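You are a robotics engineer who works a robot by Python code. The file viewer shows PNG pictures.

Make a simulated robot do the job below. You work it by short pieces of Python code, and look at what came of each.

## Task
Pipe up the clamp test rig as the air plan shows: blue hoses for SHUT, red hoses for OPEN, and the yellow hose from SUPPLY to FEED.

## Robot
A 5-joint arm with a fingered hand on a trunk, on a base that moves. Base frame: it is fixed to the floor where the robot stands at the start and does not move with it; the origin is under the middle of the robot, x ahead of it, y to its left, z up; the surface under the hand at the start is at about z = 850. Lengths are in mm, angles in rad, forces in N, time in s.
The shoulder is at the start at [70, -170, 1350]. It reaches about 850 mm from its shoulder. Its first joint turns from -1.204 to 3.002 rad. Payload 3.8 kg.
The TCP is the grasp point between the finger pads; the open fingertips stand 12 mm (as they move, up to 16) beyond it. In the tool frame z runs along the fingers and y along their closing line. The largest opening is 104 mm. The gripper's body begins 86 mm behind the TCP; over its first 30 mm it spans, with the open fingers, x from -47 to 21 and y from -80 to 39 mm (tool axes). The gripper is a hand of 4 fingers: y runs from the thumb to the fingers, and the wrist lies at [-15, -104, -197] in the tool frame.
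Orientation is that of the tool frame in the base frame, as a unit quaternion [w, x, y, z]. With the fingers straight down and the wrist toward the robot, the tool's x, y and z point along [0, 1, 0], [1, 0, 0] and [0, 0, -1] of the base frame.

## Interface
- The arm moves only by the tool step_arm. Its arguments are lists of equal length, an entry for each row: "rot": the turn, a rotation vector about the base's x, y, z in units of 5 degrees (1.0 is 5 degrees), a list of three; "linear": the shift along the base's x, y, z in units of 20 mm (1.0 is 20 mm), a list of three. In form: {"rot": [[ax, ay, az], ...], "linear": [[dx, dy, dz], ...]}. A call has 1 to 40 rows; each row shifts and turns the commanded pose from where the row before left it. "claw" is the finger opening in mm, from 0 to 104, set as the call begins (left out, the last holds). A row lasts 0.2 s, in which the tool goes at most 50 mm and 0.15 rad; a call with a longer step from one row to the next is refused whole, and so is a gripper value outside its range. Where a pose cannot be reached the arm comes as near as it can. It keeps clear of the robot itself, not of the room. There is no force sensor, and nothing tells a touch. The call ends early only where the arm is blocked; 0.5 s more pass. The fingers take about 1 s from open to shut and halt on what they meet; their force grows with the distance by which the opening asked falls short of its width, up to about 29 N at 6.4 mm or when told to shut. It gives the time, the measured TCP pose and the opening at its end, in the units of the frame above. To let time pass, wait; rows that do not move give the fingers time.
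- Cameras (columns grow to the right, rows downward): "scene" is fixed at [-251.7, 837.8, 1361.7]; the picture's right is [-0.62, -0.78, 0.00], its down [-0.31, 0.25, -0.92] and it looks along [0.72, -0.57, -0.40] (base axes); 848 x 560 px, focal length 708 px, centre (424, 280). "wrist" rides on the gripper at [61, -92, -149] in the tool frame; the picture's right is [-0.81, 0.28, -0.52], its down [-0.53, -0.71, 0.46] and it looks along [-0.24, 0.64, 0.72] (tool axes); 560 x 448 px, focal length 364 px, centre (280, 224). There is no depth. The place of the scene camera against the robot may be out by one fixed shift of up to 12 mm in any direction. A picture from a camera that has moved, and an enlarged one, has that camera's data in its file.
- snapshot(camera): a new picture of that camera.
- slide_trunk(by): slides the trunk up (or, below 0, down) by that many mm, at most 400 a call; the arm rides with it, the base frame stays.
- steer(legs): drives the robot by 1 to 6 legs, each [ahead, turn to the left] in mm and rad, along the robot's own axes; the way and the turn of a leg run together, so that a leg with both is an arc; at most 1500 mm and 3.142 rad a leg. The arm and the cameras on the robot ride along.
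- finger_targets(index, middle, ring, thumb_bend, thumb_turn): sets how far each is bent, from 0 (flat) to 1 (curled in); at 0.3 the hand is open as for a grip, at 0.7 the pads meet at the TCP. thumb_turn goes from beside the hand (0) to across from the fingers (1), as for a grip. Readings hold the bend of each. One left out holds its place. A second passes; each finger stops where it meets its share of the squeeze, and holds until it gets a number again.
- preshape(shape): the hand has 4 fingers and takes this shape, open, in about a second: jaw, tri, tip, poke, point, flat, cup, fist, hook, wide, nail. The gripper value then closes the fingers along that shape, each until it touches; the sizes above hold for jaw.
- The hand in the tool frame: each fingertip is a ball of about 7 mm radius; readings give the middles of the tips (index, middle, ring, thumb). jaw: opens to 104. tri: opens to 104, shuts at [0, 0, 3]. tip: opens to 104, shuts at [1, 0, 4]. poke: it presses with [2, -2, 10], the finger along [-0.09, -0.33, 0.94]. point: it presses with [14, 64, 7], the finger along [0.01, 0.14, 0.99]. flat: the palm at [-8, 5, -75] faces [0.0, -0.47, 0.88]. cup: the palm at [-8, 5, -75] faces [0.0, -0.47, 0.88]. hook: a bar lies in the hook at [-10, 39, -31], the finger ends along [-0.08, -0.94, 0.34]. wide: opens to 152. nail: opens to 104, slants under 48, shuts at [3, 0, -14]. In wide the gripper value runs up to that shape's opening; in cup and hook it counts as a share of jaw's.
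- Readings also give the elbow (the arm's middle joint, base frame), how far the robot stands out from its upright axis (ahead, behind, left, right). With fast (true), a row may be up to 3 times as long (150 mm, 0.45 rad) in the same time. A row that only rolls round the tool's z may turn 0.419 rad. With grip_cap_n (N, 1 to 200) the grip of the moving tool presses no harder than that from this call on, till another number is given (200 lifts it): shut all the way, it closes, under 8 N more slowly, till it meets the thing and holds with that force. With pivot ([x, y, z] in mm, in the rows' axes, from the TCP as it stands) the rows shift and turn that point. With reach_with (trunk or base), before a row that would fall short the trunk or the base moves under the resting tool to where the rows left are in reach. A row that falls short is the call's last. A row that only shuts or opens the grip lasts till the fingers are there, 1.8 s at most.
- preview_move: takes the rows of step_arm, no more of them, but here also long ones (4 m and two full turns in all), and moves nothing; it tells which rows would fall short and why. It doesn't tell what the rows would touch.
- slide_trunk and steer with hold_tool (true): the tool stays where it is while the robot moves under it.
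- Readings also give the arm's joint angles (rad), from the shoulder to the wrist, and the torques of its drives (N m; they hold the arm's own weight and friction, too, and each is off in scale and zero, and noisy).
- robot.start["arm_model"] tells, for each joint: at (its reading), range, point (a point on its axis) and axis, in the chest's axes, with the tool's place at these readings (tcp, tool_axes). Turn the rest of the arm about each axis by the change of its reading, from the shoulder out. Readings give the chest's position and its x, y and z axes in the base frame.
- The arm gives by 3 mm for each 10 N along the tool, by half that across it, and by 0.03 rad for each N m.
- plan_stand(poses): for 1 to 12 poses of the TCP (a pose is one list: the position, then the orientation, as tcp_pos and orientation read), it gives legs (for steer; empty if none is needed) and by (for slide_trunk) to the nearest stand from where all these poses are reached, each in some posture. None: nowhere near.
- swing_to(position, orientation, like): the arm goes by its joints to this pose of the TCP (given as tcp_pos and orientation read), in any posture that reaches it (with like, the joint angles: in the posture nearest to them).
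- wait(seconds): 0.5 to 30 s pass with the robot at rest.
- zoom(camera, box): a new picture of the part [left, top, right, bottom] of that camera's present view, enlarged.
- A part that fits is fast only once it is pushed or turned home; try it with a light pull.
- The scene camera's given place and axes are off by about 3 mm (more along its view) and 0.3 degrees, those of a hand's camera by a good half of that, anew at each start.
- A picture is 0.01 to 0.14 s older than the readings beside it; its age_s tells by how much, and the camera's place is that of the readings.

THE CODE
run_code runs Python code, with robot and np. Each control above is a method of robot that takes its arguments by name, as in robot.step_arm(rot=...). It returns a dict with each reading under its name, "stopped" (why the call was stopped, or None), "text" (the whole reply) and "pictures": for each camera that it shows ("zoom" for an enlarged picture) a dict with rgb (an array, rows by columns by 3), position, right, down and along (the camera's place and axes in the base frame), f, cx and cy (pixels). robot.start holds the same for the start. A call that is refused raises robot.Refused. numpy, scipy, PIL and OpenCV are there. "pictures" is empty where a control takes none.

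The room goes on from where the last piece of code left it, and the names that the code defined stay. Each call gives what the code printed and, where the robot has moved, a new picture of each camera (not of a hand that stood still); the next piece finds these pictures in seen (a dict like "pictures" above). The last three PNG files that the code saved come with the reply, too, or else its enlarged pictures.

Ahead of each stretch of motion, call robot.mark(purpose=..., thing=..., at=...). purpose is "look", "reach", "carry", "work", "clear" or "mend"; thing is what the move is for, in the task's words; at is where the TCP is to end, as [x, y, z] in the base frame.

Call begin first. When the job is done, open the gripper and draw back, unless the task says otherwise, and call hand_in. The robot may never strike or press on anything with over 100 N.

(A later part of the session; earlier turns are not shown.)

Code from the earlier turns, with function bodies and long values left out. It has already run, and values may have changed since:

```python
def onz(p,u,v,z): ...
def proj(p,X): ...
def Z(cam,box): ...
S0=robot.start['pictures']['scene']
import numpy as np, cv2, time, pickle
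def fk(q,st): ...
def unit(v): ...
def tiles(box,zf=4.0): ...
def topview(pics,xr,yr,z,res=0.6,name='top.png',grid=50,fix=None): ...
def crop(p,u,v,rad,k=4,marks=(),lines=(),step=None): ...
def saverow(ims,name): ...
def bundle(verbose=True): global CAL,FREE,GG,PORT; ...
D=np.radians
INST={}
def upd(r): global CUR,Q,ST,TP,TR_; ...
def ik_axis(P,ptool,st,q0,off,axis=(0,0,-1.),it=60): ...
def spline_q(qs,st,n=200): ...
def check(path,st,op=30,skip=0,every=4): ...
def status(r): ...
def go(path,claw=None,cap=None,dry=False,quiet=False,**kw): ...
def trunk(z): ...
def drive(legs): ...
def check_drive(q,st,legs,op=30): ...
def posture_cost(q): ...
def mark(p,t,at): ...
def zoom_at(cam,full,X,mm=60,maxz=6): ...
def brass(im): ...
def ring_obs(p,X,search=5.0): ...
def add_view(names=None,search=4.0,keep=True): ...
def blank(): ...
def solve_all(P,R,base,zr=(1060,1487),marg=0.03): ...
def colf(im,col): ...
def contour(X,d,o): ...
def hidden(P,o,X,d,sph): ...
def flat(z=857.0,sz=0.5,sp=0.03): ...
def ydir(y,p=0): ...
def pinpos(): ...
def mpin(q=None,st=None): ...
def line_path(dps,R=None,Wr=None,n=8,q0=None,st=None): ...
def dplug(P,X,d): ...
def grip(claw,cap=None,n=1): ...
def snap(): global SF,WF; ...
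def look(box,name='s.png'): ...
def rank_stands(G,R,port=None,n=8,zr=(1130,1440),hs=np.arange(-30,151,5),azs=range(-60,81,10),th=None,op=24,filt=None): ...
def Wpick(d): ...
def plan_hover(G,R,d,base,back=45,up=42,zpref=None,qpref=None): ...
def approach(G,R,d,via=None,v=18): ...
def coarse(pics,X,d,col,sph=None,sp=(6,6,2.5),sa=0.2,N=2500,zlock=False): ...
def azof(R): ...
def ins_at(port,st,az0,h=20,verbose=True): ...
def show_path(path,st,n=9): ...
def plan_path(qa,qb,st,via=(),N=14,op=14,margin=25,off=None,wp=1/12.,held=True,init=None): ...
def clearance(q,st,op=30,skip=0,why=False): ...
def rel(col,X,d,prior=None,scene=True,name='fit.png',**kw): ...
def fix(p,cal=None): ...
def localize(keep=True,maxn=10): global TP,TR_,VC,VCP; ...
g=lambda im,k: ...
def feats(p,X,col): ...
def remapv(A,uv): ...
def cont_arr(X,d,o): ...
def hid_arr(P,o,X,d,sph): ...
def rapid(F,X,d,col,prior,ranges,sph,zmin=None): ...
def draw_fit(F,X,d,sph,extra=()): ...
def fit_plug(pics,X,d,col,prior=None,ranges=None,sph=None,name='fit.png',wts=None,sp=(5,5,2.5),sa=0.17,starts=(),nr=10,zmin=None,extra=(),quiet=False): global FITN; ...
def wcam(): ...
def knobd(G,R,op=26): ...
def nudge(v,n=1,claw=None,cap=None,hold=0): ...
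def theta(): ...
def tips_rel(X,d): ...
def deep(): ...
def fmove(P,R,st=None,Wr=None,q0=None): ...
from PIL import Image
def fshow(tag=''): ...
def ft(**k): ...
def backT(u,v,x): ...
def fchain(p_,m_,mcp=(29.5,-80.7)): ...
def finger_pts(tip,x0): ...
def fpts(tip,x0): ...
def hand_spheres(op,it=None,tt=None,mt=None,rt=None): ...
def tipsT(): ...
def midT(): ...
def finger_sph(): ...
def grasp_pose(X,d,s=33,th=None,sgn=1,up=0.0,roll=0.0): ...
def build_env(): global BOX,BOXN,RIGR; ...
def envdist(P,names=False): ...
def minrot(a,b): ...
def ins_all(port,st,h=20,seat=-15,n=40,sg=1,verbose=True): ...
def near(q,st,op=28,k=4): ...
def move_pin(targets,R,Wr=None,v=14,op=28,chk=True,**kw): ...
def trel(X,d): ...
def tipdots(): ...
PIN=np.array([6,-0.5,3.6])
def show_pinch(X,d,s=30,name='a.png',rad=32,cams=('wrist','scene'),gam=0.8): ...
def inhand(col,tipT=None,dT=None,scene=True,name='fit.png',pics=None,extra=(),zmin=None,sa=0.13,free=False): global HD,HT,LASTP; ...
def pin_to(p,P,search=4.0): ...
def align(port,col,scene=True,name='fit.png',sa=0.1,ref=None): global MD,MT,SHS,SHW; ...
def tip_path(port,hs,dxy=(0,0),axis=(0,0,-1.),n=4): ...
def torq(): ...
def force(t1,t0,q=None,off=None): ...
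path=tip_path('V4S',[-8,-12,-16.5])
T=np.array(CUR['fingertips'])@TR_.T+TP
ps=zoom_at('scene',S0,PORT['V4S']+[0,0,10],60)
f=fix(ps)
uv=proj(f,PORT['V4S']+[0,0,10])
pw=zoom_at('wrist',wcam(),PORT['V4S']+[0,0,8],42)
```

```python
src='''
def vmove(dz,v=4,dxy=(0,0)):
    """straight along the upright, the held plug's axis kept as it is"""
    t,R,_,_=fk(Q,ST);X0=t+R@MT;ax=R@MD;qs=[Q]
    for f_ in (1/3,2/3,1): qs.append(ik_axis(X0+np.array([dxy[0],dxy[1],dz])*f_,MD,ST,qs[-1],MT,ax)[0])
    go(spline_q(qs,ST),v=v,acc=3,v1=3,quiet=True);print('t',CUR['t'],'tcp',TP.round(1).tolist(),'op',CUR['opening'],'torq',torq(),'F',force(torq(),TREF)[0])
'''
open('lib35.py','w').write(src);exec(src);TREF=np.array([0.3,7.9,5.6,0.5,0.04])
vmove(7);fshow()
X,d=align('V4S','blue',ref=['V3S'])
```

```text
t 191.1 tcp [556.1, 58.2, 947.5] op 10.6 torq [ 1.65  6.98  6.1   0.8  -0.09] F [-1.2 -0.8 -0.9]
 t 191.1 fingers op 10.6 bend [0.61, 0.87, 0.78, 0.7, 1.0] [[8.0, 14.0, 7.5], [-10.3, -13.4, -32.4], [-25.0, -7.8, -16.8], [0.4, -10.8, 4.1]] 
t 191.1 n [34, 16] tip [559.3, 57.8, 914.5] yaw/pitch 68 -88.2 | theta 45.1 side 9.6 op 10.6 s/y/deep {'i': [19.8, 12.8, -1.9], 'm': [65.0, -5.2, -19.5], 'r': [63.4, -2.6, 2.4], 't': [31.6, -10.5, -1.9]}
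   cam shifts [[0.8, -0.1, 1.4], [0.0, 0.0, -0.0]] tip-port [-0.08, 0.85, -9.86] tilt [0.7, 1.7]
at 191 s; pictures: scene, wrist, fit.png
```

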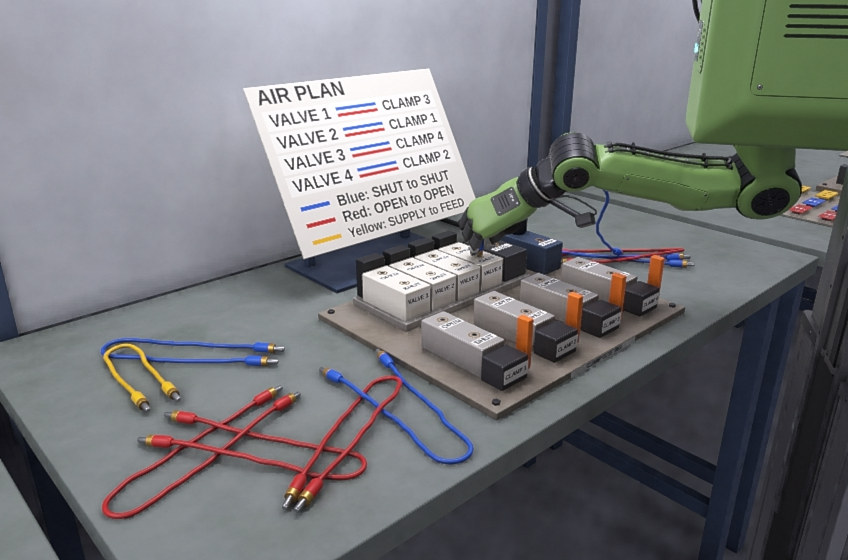

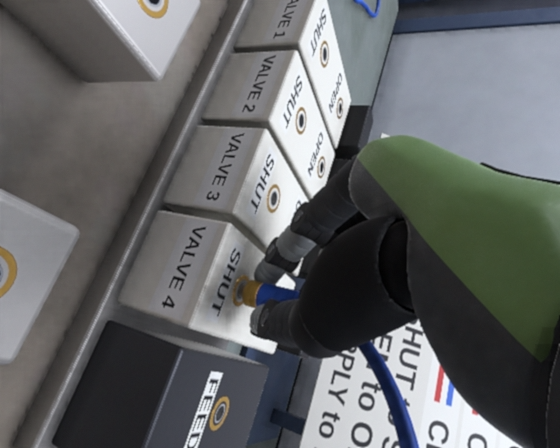

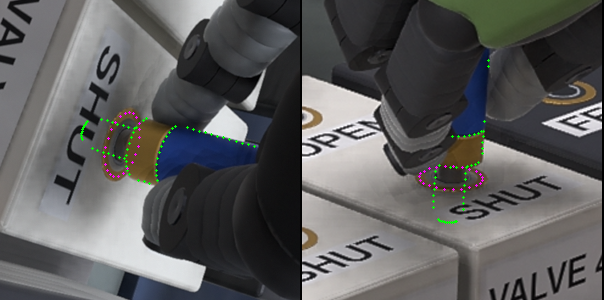

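```python
vmove(3.5);fshow()
X,d=align('V4S','blue',ref=['V3S'])
```

```text
t 191.8 tcp [557.2, 56.7, 949.6] op 10.5 torq [ 2.67  7.84  7.37  1.19 -0.05] F [-0.7 -1.2 -4. ]
 t 191.8 fingers op 10.5 bend [0.61, 0.87, 0.78, 0.7, 1.0] [[8.0, 14.0, 7.5], [-8.5, -13.6, -30.7], [-25.0, -7.8, -16.8], [0.9, -9.5, 4.5]] 
t 191.8 n [36, 24] tip [559.0, 57.6, 916.8] yaw/pitch 118 -88.5 | theta 44.2 side 8.8 op 10.5 s/y/deep {'i': [19.8, 11.5, -0.8], 'm': [62.0, -7.7, -19.3], 'r': [63.3, -4.4, 2.8], 't': [30.5, -10.8, -0.8]}
   cam shifts [[1.1, -0.5, 1.6], [-0.0, 0.0, -0.0]] tip-port [-0.41, 0.71, -7.59] tilt [-0.7, 1.3]
at 192 s; pictures: scene, wrist, fit.png
```

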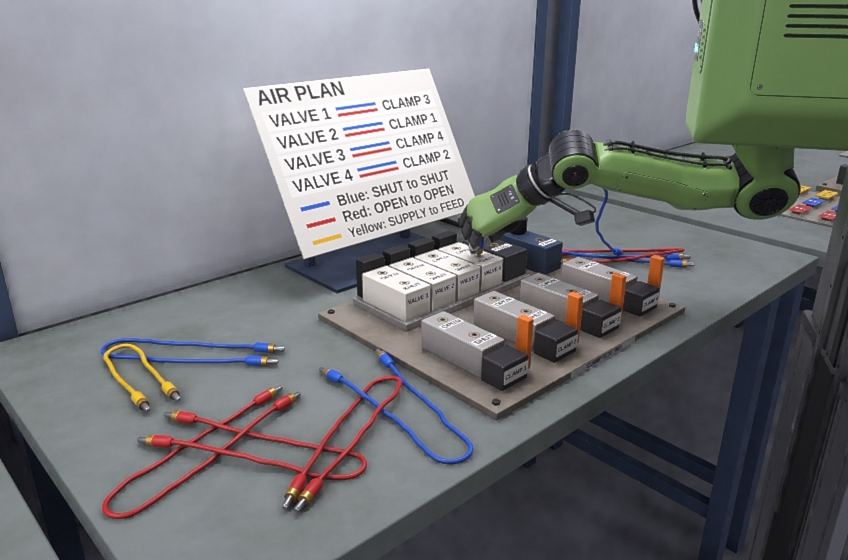

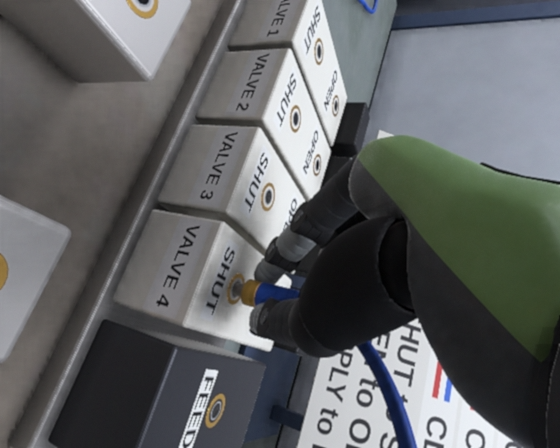

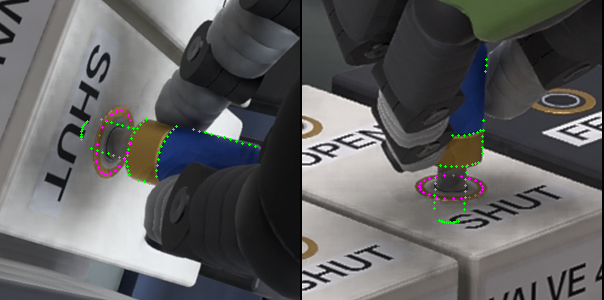

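```python
vmove(-3.5)
mark('work','shoulder of the blue plug in VALVE 4 SHUT',TP+[0,0,28])
ft(index=0.61,thumb_bend=0.61,thumb_turn=0.97,ring=0.75)
TH=D(46);MD=np.array([np.cos(TH),0,np.sin(TH)]);MT=np.array([6,0,3.8])   # now the pinch point itself
off=fk(Q,ST)[0]-TP
path=tip_path('V4S',[28,44]);print(near(path[-1],ST,24))
go(path,v=8,acc=4,v1=3);fshow()
HT=TR_.T@(PORT['V4S']+[0,0,-10]-TP);HD=TR_.T@[0,0,-1.]
pw=zoom_at('wrist',wcam(),PORT['V4S']+[0,0,25],90);ps=zoom_at('scene',S0,PORT['V4S']+[0,0,35],90)
saverow([g(pw['rgb'],0.8),g(ps['rgb'],0.8)[:,150:700]],'a.png')
X,d=fit_plug([pin_to(pw,PORT['V4S'])[0],pin_to(ps,PORT['V4S'])[0]],PORT['V4S']+[0,0,-10],[0,0,-1.],'blue',None,None,finger_sph(),'fit.png',sp=(1,1,2),sa=0.1,zmin=PORT['V4S'][2]);print(X-PORT['V4S']);trel(X,d)
```

```text
t 192.6 tcp [557.0, 57.2, 949.8] op 10.4 torq [0.27 7.22 4.84 0.72 0.03] F [-2.2 -2.2  3.2]
{'index': 0.61, 'thumb_bend': 0.61, 'thumb_turn': 0.97, 'ring': 0.75} t 193.8 fingers op 25.2 bend [0.61, 0.86, 0.75, 0.61, 0.99] [[6.0, 18.9, 4.6], [-9.6, -14.0, -30.0], [-26.3, -3.3, -9.1], [5.2, -21.3, 3.8]] 
[('ttip', 'V4', 36.8), ('itip', 'V4', 37.0), ('idip', 'V3', 44.2), ('tip_', 'V4', 49.3)]
t 196.9 stopped None tcp [562.0, 56.6, 975.2] op 24.3 st [51.2, 63.5, 0.649, 1371.4] q [-0.45, 0.6, 2.29, -0.92, -0.34] model-meas [-1.3, 0.1, -0.2] 0.12
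   joints allow a turn about the tool's z of : [0.0, 0.0]
   rows 11 end err [0.4, 0.9, -0.5] [0.12, 0.21, -0.06]
 t 196.9 fingers op 24.3 bend [0.61, 0.86, 0.75, 0.62, 0.99] [[6.0, 18.9, 4.6], [-9.6, -14.0, -30.0], [-26.3, -3.3, -9.1], [3.7, -18.8, 3.9]] 
fit n [29, 54] err 0.14 tip [559.4, 57.2, 916.8] yaw 89.9 pitch -85.1
[-0.07  0.32 -7.56]
  theta 44.7 side 4.6 {'i': [49.2, 23.2, -0.2], 'm': [87.2, -6.7, 13.4], 'r': [83.5, 3.7, -13.2], 't': [54.4, -14.2, -1.3]} op 24.3
at 197 s; pictures: scene, wrist, a.png, fit.png
```

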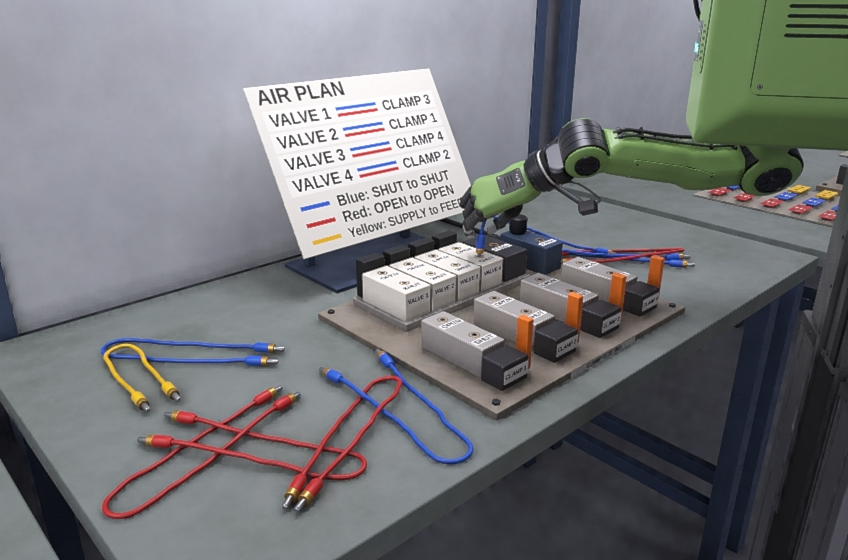

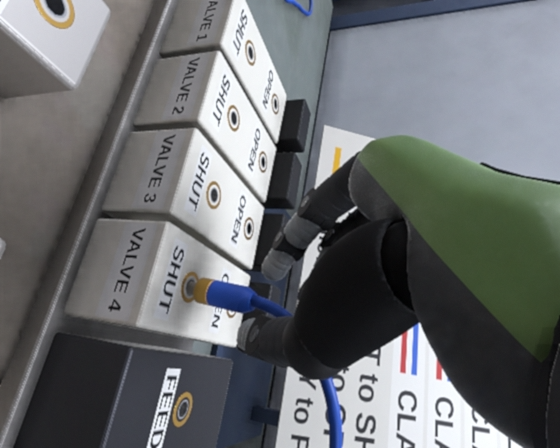

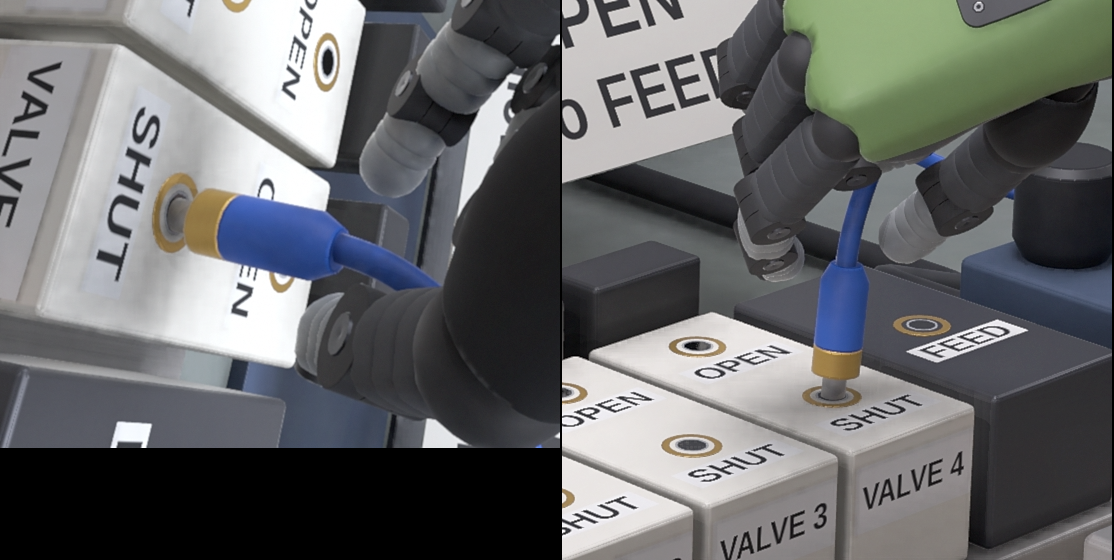

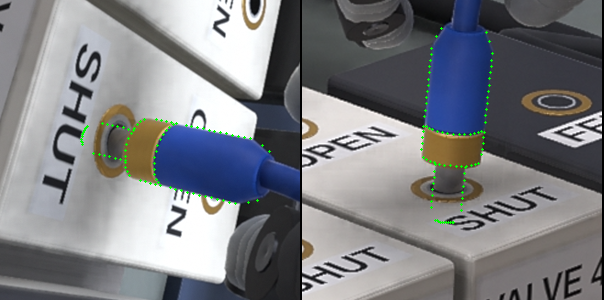

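```python
ft(index=0.7,thumb_bend=0.7,thumb_turn=0.95);TREF=torq();print(TREF)
def standing(port,col,h=-9,name='fit.png',big=None):
    P=PORT[port];pw=zoom_at('wrist',wcam(),P+[0,0,22],85);ps=zoom_at('scene',S0,P+[0,0,30],90)
    pics=[pin_to(p,P)[0] for p in (pw,ps) if p is not None]
    pr=lambda X,d:list(((X-d*((X[2]-P[2]+3)/d[2]))-P)[:2]/0.7)
    X,d=fit_plug(pics,P+[0,0,h],[0,0,-1.],col,pr,None,finger_sph(),name,sp=(0.7,0.7,3),sa=0.07,zmin=P[2],quiet=True,extra=tipdots())
    print('t',CUR['t'],port,'n',FITN,'depth',round(P[2]-X[2],2),'tilt',np.degrees(d[:2]).round(1).tolist());trel(X,d)
    if big: saverow([g(pw['rgb'],0.8),g(ps['rgb'],0.8)[:,150:700]],big)
    return X,d
X,d=standing('V4S','blue',big='a.png')
```

```text
{'index': 0.7, 'thumb_bend': 0.7, 'thumb_turn': 0.95} t 197.7 fingers op 4.4 bend [0.68, 0.86, 0.75, 0.7, 0.99] [[5.5, 7.9, 4.7], [-9.6, -14.0, -30.0], [-26.3, -3.3, -9.1], [6.4, -11.1, 3.6]] 
[0.   7.36 5.63 0.74 0.14]
t 197.7 V4S n [39, 51] depth 7.71 tilt [-2.0, 3.3]
  theta 43.2 side 2.3 {'i': [51.4, 10.6, 0.5], 'm': [87.0, -9.9, 15.5], 'r': [84.4, 0.7, -11.2], 't': [52.2, -8.3, 1.9]} op 4.4
at 198 s; pictures: scene, wrist, fit.png, a.png
```

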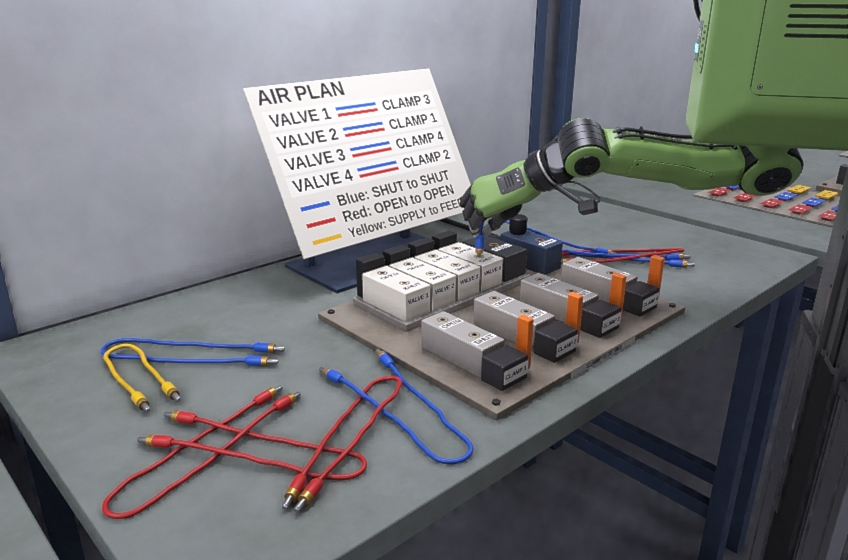

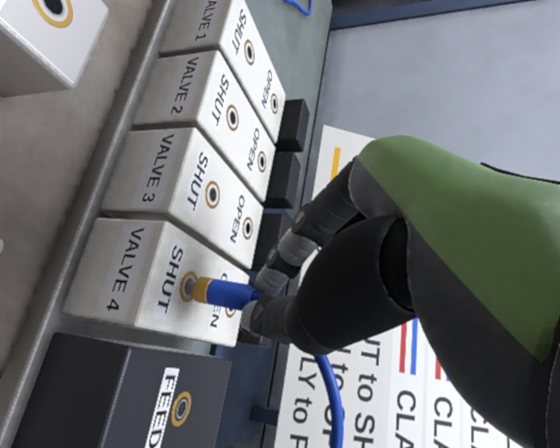

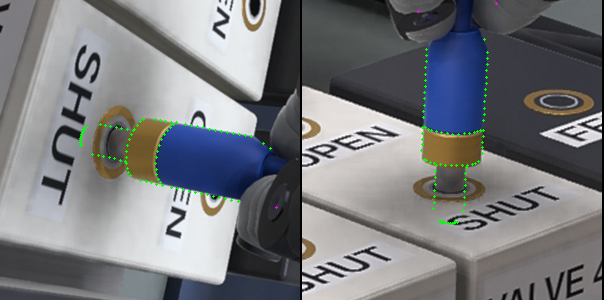

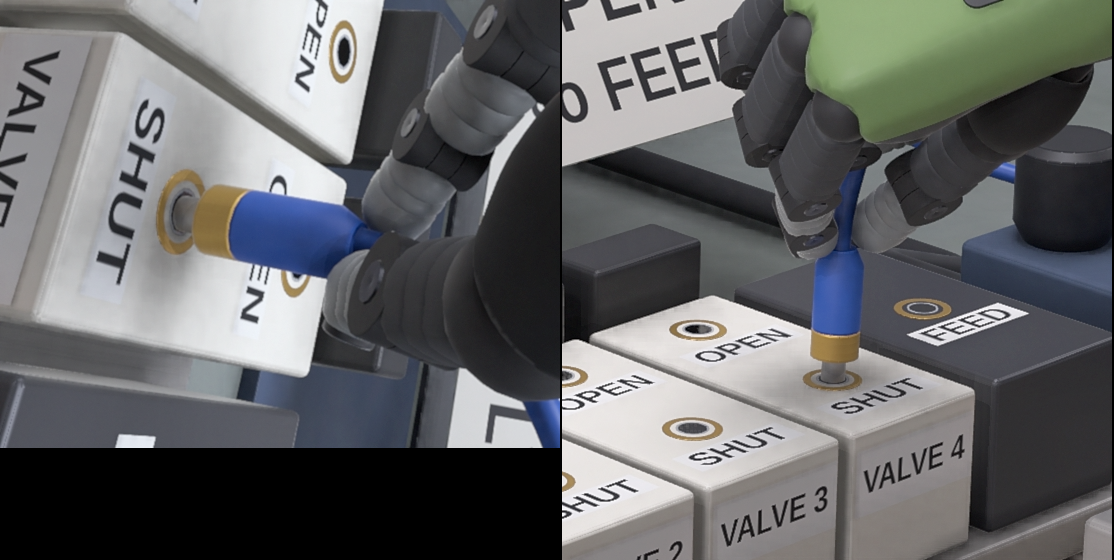

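```python
vmove(-9,dxy=(0.7,1.0));fshow()
X,d=standing('V4S','blue',h=-10,big='a.png')
```

```text
t 198.9 tcp [561.0, 58.6, 968.9] op 4.0 torq [-1.84  5.75  3.21 -0.1   0.27] F [ 0.3 -0.4  7.1]
 t 198.9 fingers op 4.0 bend [0.69, 0.86, 0.75, 0.68, 0.99] [[6.4, 8.1, 4.3], [-9.6, -14.0, -30.0], [-26.3, -3.3, -9.1], [5.7, -10.1, 2.8]] 
t 198.9 V4S n [33, 40] depth 9.5 tilt [-2.6, 0.5]
  theta 43.4 side -0.4 {'i': [46.5, 9.9, 2.4], 'm': [81.5, -12.4, 16.3], 'r': [79.4, -1.7, -10.3], 't': [47.9, -8.3, 3.0]} op 4.0
at 199 s; pictures: scene, wrist, fit.png, a.png
```

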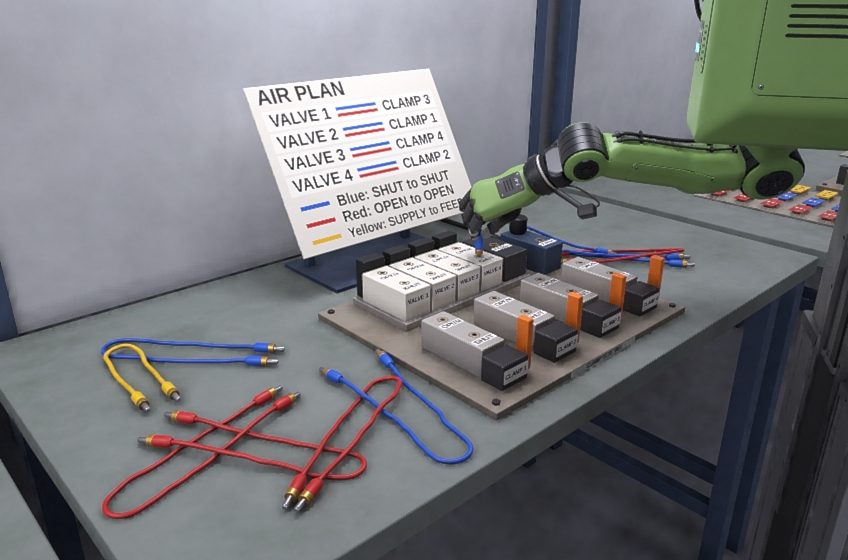

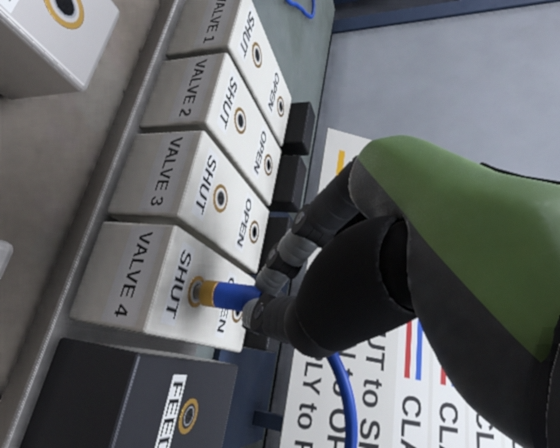

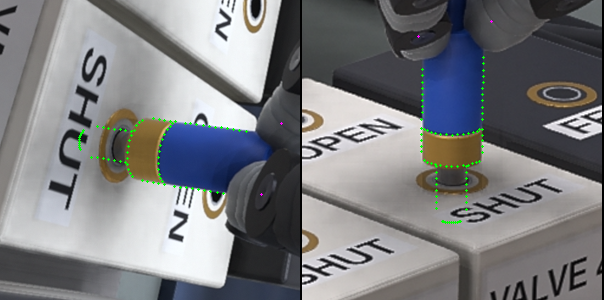

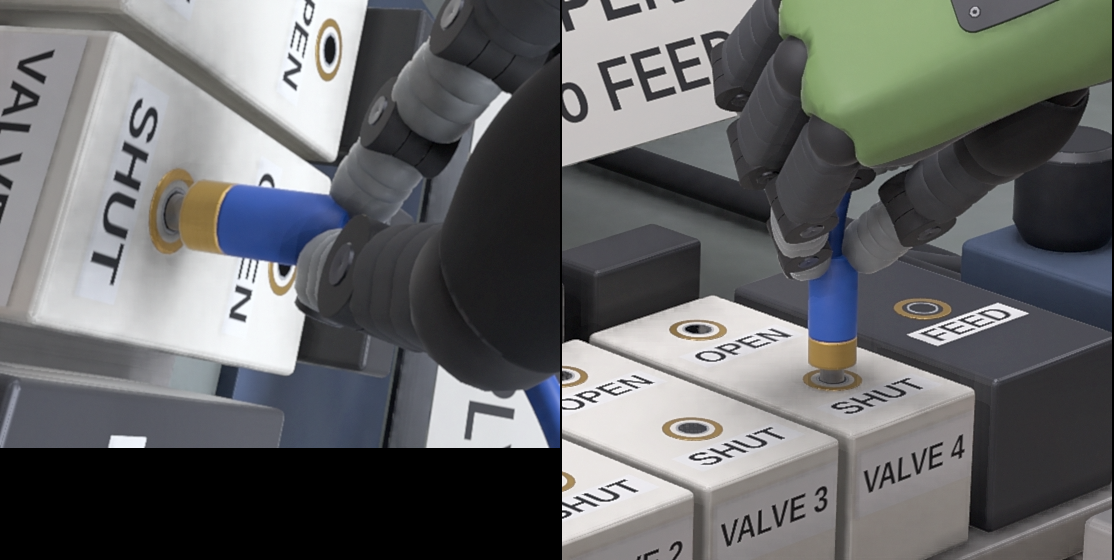

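```python
vmove(-7,dxy=(1.6,-0.6));fshow()
X,d=standing('V4S','blue',h=-12,big='a.png')
```

```text
t 200.2 tcp [561.7, 57.4, 964.6] op 6.2 torq [-2.13  6.34  1.11 -0.33  0.33] F [-4.  -1.6 12.7]
 t 200.2 fingers op 6.2 bend [0.68, 0.86, 0.75, 0.7, 0.99] [[6.5, 8.4, 4.2], [-9.6, -14.0, -30.0], [-26.8, -3.2, -7.7], [4.5, -11.5, 4.1]] 
t 200.2 V4S n [30, 27] depth 11.64 tilt [-3.4, 1.2]
  theta 42.1 side -0.0 {'i': [44.3, 9.6, 2.0], 'm': [79.1, -12.8, 16.5], 'r': [76.9, -2.0, -11.5], 't': [45.8, -10.3, 0.7]} op 6.2
at 200 s; pictures: scene, wrist, fit.png, a.png
```

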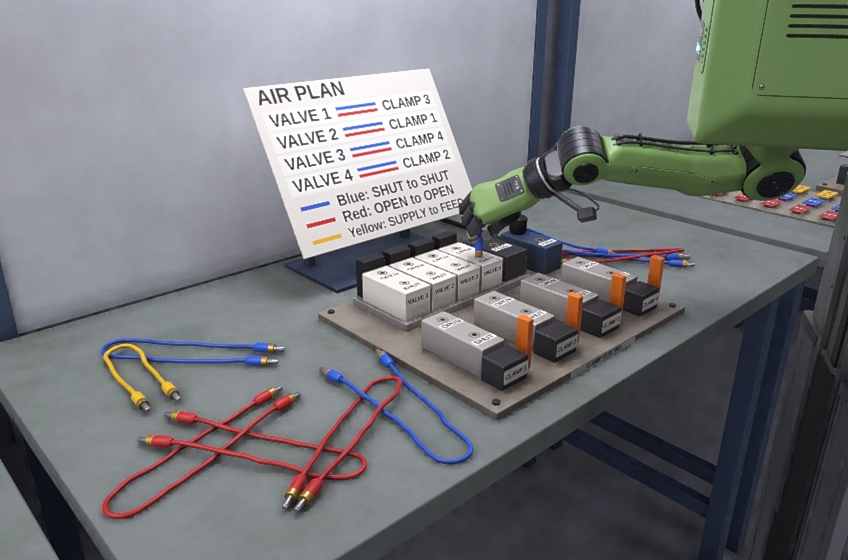

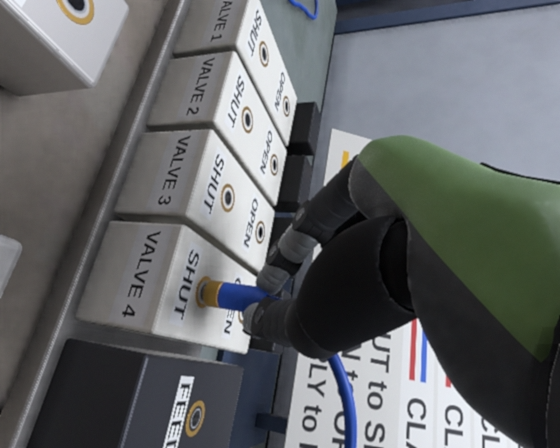

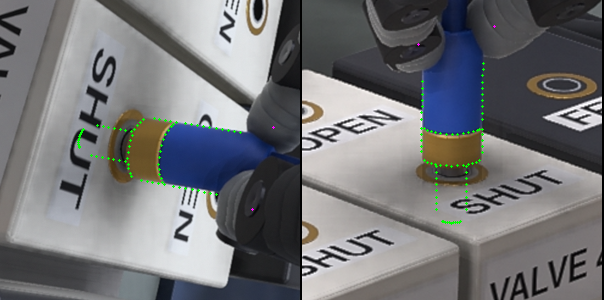

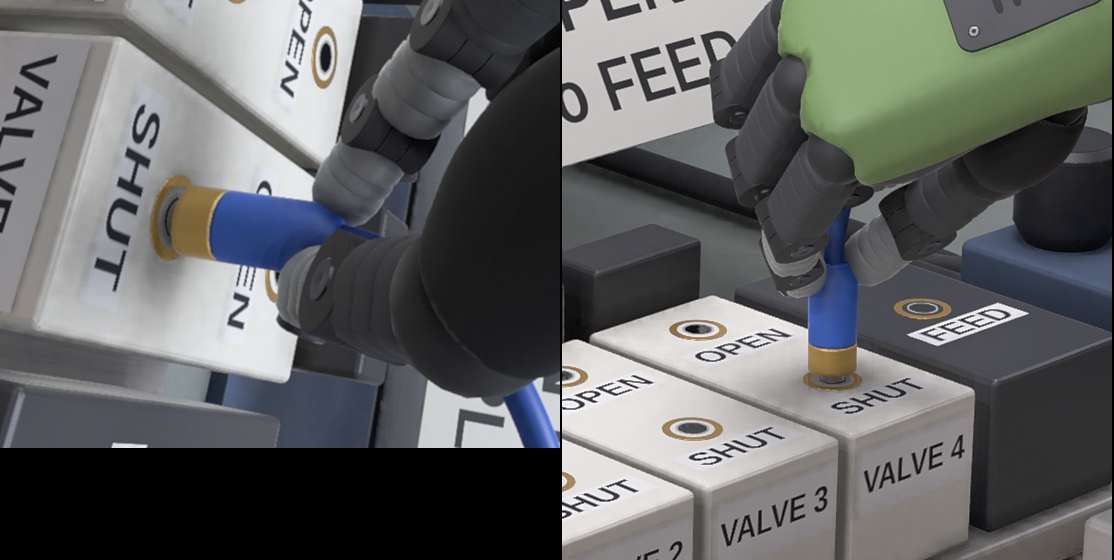

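```python
vmove(-8,dxy=(-0.5,0.5));fshow()
X,d=standing('V4S','blue',h=-14,big='a.png')
```

```text
t 201.3 tcp [560.1, 59.3, 960.2] op 5.3 torq [-3.82  4.78 -1.22 -0.93  0.42] F [-4.7 -3.2 19.8]
 t 201.3 fingers op 5.3 bend [0.67, 0.86, 0.75, 0.69, 1.0] [[3.7, 9.1, 4.1], [-9.6, -14.0, -30.0], [-26.8, -3.2, -7.7], [2.9, -10.5, 3.6]] 
t 201.3 V4S n [27, 22] depth 16.05 tilt [-3.4, 0.1]
  theta 42.4 side -0.9 {'i': [46.5, 11.3, 1.8], 'm': [78.9, -12.3, 18.0], 'r': [76.8, -1.5, -10.0], 't': [47.1, -8.3, 1.6]} op 5.3
at 201 s; pictures: scene, wrist, fit.png, a.png
```

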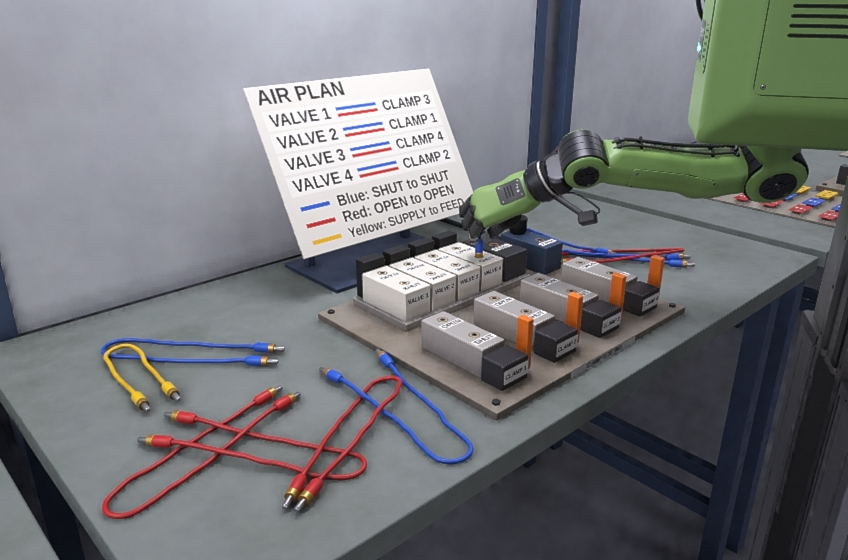

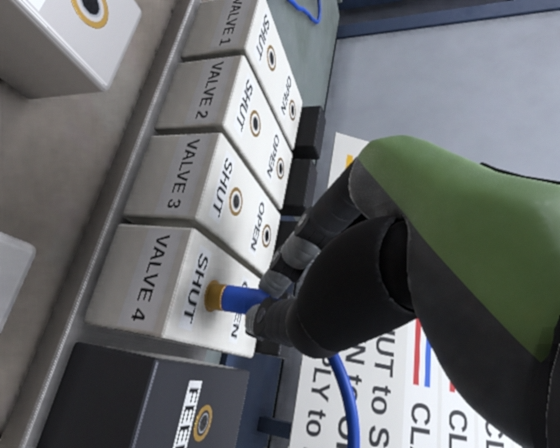

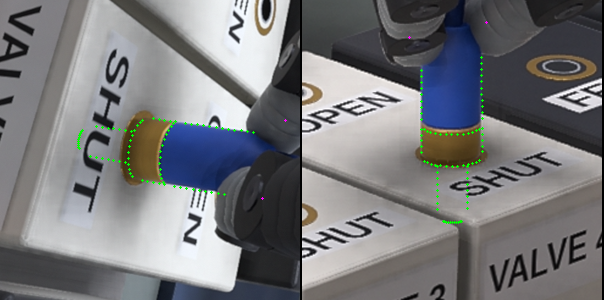

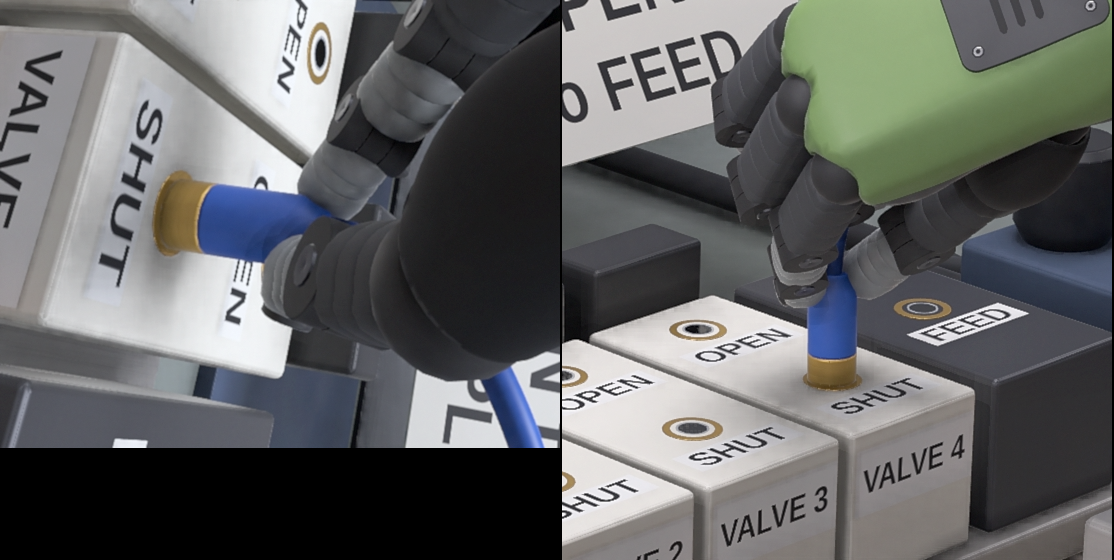

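```python
vmove(22,v=6);fshow()
X,d=standing('V4S','blue',h=-15,big='a.png')
```

```text
t 203.4 tcp [564.9, 57.7, 973.6] op 3.7 torq [0.53 7.07 6.63 0.93 0.08] F [ 1.2  0.3 -2.7]
 t 203.4 fingers op 3.7 bend [0.69, 0.86, 0.75, 0.7, 0.98] [[5.2, 8.0, 3.8], [-9.6, -14.0, -30.0], [-26.8, -3.2, -7.7], [6.2, -11.1, 4.3]] 
t 203.4 V4S n [23, 40] depth 14.12 tilt [-1.5, 1.1]
  theta 44.3 side 0.7 {'i': [57.0, 10.6, -4.3], 'm': [91.5, -11.0, 9.5], 'r': [88.1, -0.2, -18.5], 't': [56.2, -8.5, -4.0]} op 3.7
at 204 s; pictures: scene, wrist, fit.png, a.png
```

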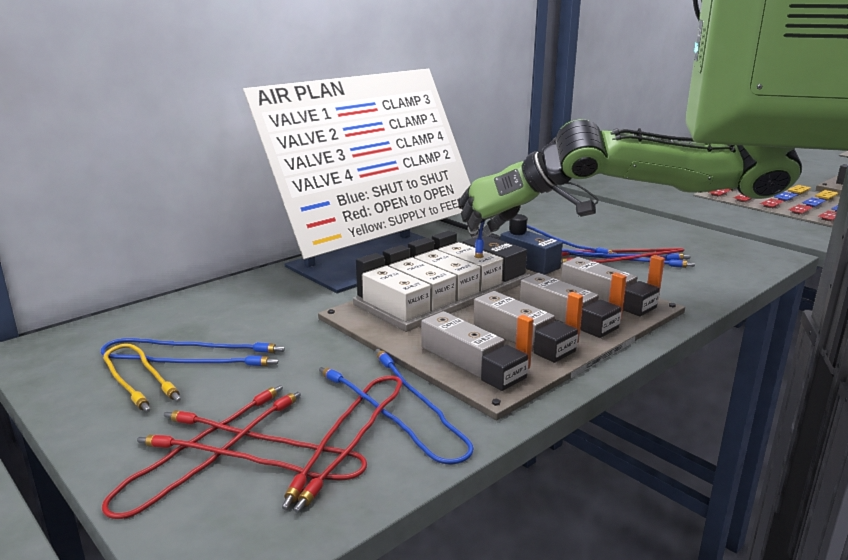

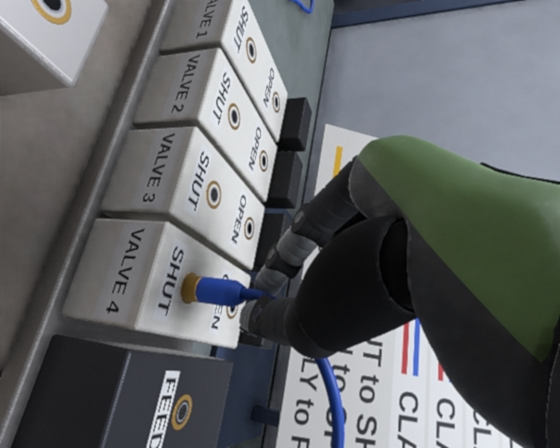

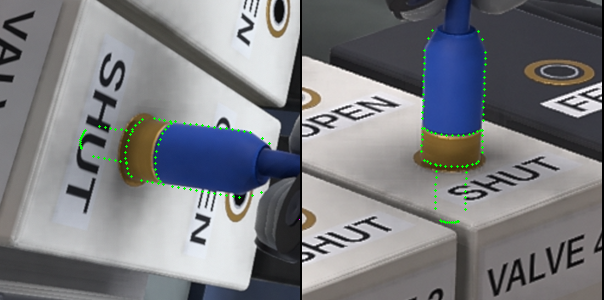

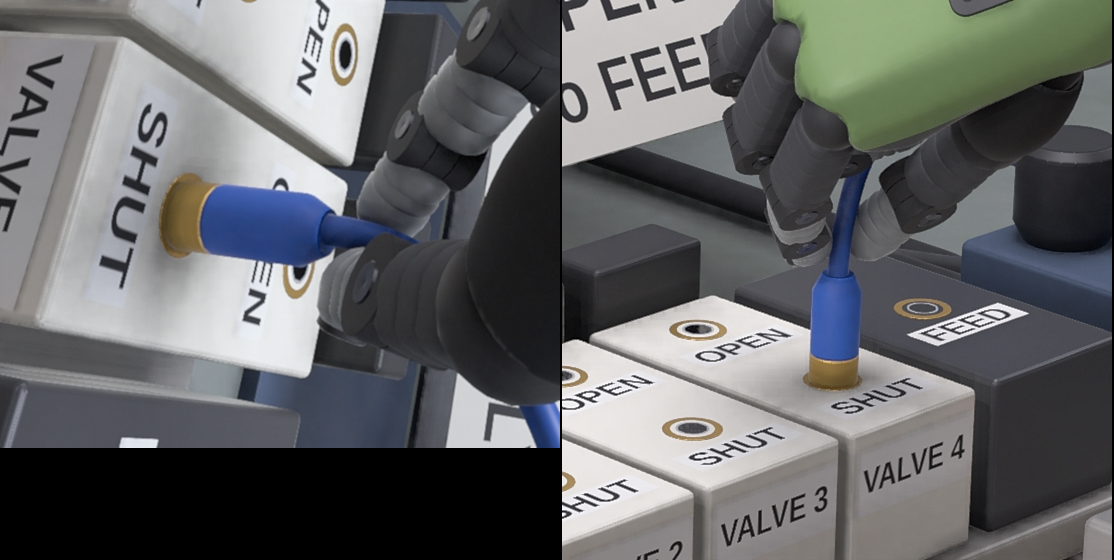

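```python
ft(index=0.61,thumb_bend=0.61,thumb_turn=0.95)
vmove(-21,v=8,dxy=(-3.2,1.2))
ft(index=0.7,thumb_bend=0.69,thumb_turn=0.95);TREF=torq()
X,d=standing('V4S','blue',h=-15)
vmove(5.5);fshow()
X,d=standing('V4S','blue',h=-15,big='a.png')
```

```text
{'index': 0.61, 'thumb_bend': 0.61, 'thumb_turn': 0.95} t 205.0 fingers op 24.5 bend [0.61, 0.86, 0.75, 0.6, 0.98] [[5.8, 18.7, 3.8], [-9.6, -14.0, -30.0], [-26.8, -3.2, -7.7], [6.8, -20.9, 3.1]] 
t 206.5 tcp [560.5, 59.1, 952.5] op 24.5 torq [-0.18  7.33  5.42  0.84  0.15] F [-0.6 -0.9  1. ]
{'index': 0.7, 'thumb_bend': 0.69, 'thumb_turn': 0.95} t 207.7 fingers op 7.9 bend [0.63, 0.86, 0.75, 0.7, 0.99] [[6.1, 11.3, 6.1], [-9.6, -14.0, -30.0], [-27.6, -2.9, -8.0], [5.4, -11.5, 3.8]] 
t 207.7 V4S n [8, 21] depth 14.7 tilt [-5.6, 1.5]
  theta 40.3 side 0.1 {'i': [34.1, 12.0, 1.9], 'm': [69.4, -13.3, 19.3], 'r': [68.9, -2.2, -9.1], 't': [36.1, -10.8, 3.2]} op 7.9
t 208.5 tcp [558.7, 56.2, 954.4] op 8.3 torq [ 3.97  8.09  9.49  2.01 -0.09] F [  1.    2.3 -11.9]
 t 208.5 fingers op 8.3 bend [0.62, 0.86, 0.75, 0.69, 0.98] [[6.6, 13.0, 5.6], [-9.6, -14.0, -30.0], [-27.6, -2.9, -8.0], [7.3, -9.5, 3.0]] 
t 208.5 V4S n [8, 25] depth 14.77 tilt [-5.7, 0.5]
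  theta 40.7 side -0.8 {'i': [36.1, 11.8, 3.7], 'm': [71.3, -15.7, 20.1], 'r': [70.7, -4.6, -8.3], 't': [37.0, -10.7, 6.1]} op 8.3
at 209 s; pictures: scene, wrist, fit.png, a.png
```

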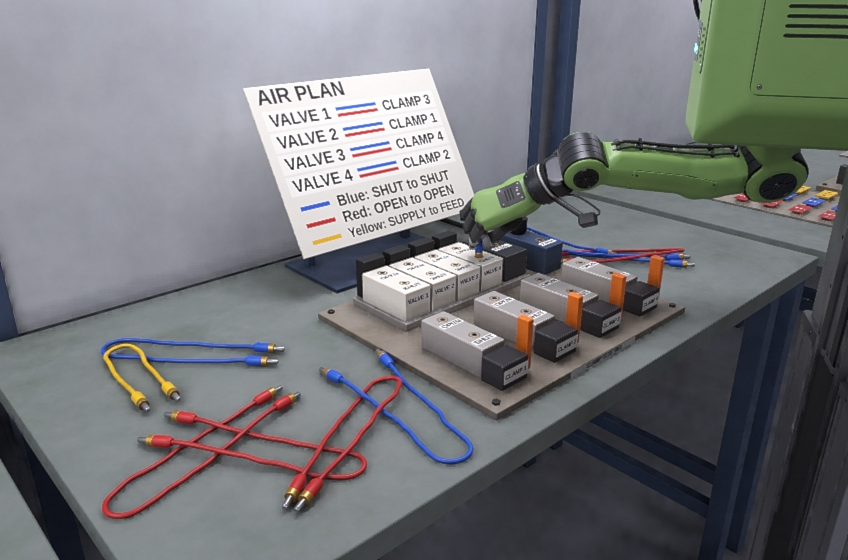

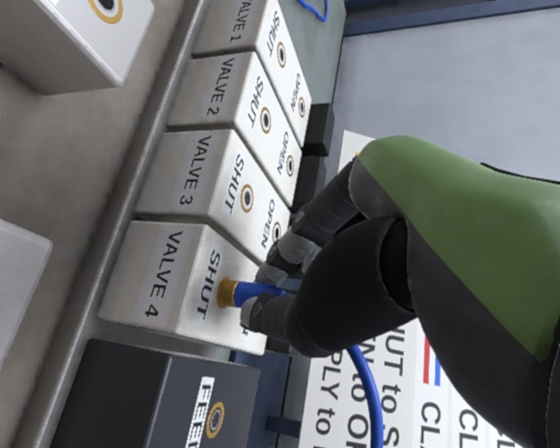

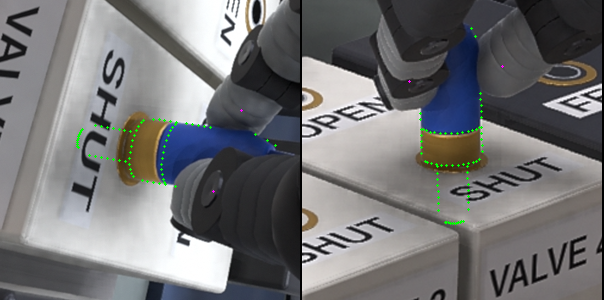

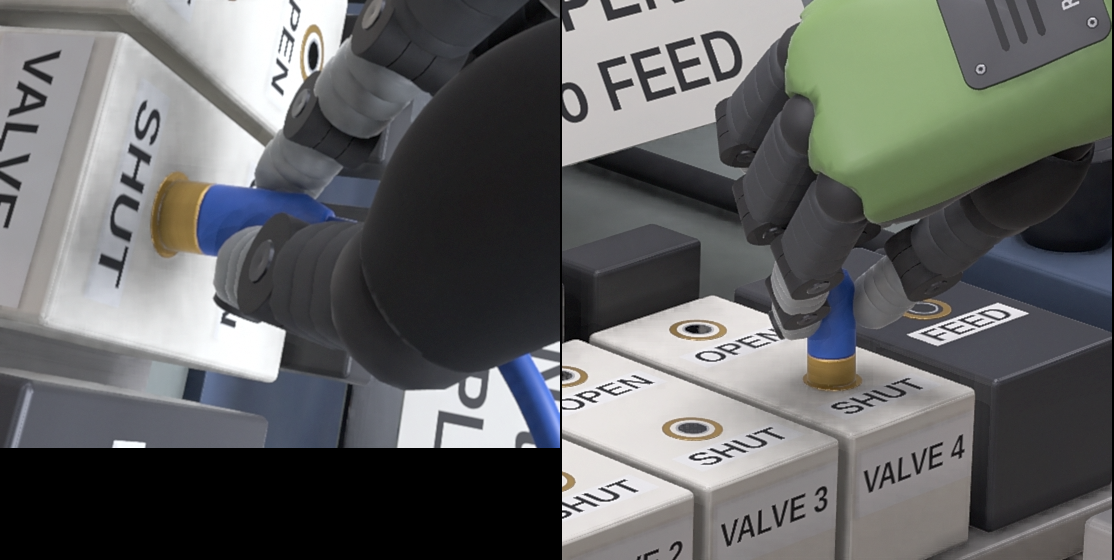

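```python
INST['V4S']='blue';build_env()
src='''
def pin_path(dps,axis=None):
    """the pinch point through offsets, the nominal plug axis kept"""
    t,R,_,_=fk(Q,ST);X0=t+R@PIN;nd=np.array([np.cos(D(46)),0,np.sin(D(46))]);ax=R@nd if axis is None else axis;qs=[Q]
    for dp in dps:
        q,e,a=ik_axis(X0+dp,nd,ST,qs[-1],PIN,ax);qs.append(q)
        if e>1 or a>2: print('pin_path off',round(e,1),round(a,1))
    return spline_q(qs,ST)
def backdir(): z=TR_[:,2];return -unit([z[0],z[1],0])
'''
open('lib36.py','w').write(src);exec(src)
b_=backdir();path=pin_path([b_*20+[0,0,8],b_*45+[0,0,35],b_*70+[0,0,90]])
mark('clear','blue hose at VALVE 4 SHUT',fk(path[-1],ST)[0])
ft(index=0.58,thumb_bend=0.58,thumb_turn=0.95,ring=0.0)
RING=np.array(CUR['fingertips'][2]);check(path,ST,30,2)
go(path,v=25);fshow()
pics=tiles([545,195,720,285],5)
p=Z('scene',[500,170,710,309]);Image.fromarray(g(p['rgb'],0.8)).save('a.png')
```

```text
pin_path off 62.3 8.0
{'index': 0.58, 'thumb_bend': 0.58, 'thumb_turn': 0.95, 'ring': 0.0} t 209.8 fingers op 35.2 bend [0.57, 0.86, 0.36, 0.58, 0.97] [[6.5, 24.5, 4.5], [-9.6, -14.0, -30.0], [-28.9, 51.1, 1.5], [8.2, -27.3, 4.3]] 
path: min clear (10.5, 'mdip', 'plugV4S') at 0.0 self 101 z 955.0 993.0 len 87.0
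t 211.8 stopped None tcp [501.7, 52.1, 992.3] op 34.9 st [51.4, 62.3, 0.649, 1371.8] q [-0.48, 0.48, 2.49, -1.23, -0.48] model-meas [-0.5, -1.8, 0.8] 0.16
   joints allow a turn about the tool's z of : [0.0, 0.0]
   rows 8 end err [-0.1, 0.7, -0.4] [0.24, -0.24, -0.22]
 t 211.8 fingers op 34.9 bend [0.57, 0.86, 0.0, 0.55, 0.97] [[6.3, 23.8, 3.7], [-9.6, -14.0, -30.0], [-33.5, 98.2, -24.0], [6.9, -26.4, 3.7]]
at 212 s; pictures: scene, wrist, a.png
```

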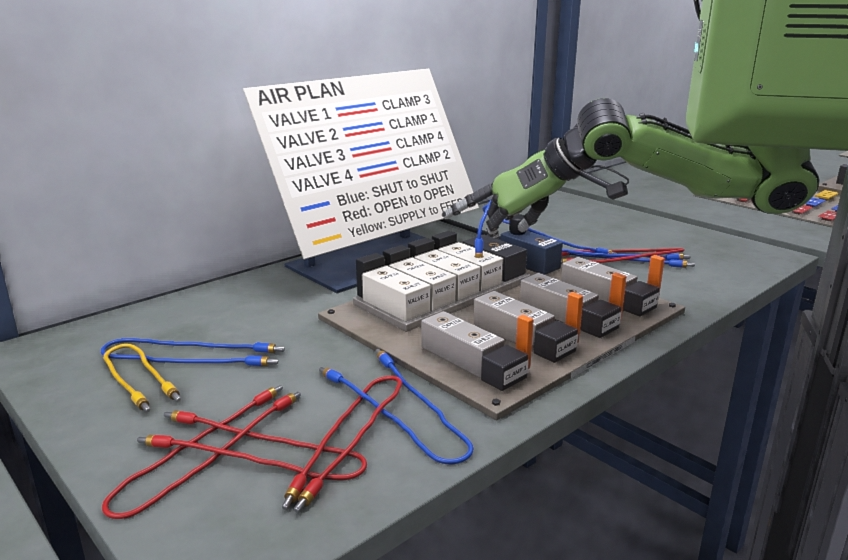

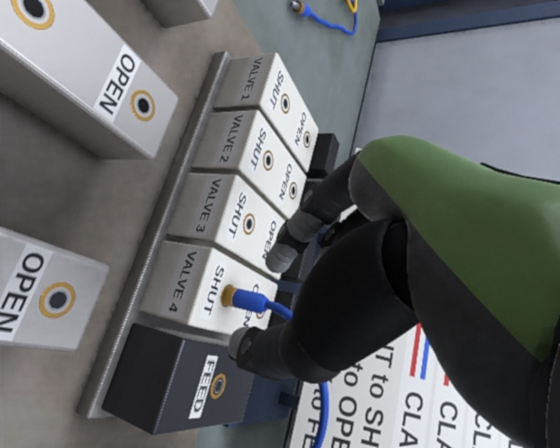

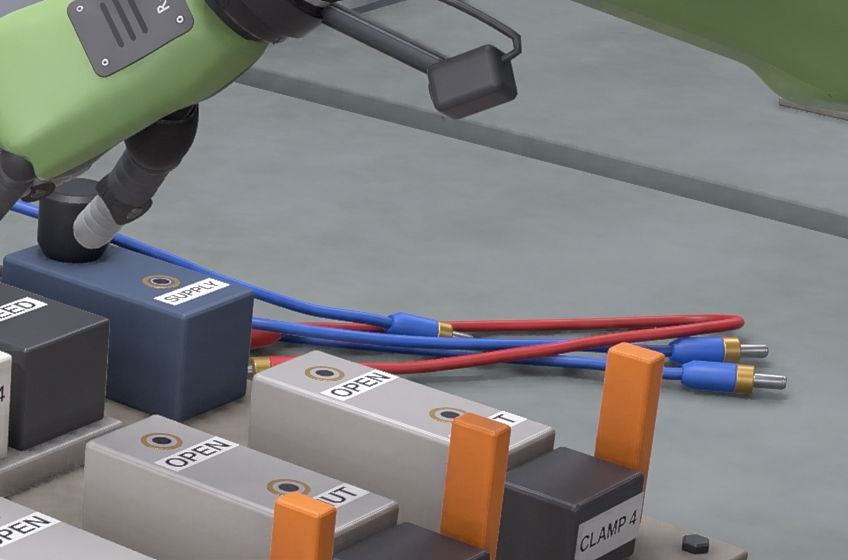

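```python
RING=np.array([-33.5,98.2,-24.]);MIDF=np.array([-9.6,-14,-30.])
topview(pics,(360,720),(-520,-120),855,res=0.55,name='top.png',fix=fix)
for n,(u,v) in {'A2tip':(470,335),'A2rear':(390,321),'B2tip':(768,351),'B2rear':(672,351),'B1tip':(786,382),'B1rear':(682,376),'Rloop':(742,322),'R2collar':(262,367)}.items():
    print(n,onz(fix(p),u,v,858).round())
```

```text
A2tip [ 529. -288.  858.]
A2rear [ 566. -273.  858.]
B2tip [ 426. -384.  858.]
B2rear [ 455. -348.  858.]
B1tip [ 398. -355.  858.]
B1rear [ 433. -323.  858.]
Rloop [ 457. -410.  858.]
R2collar [ 564. -175.  858.]
at 212 s; pictures: top.png
```

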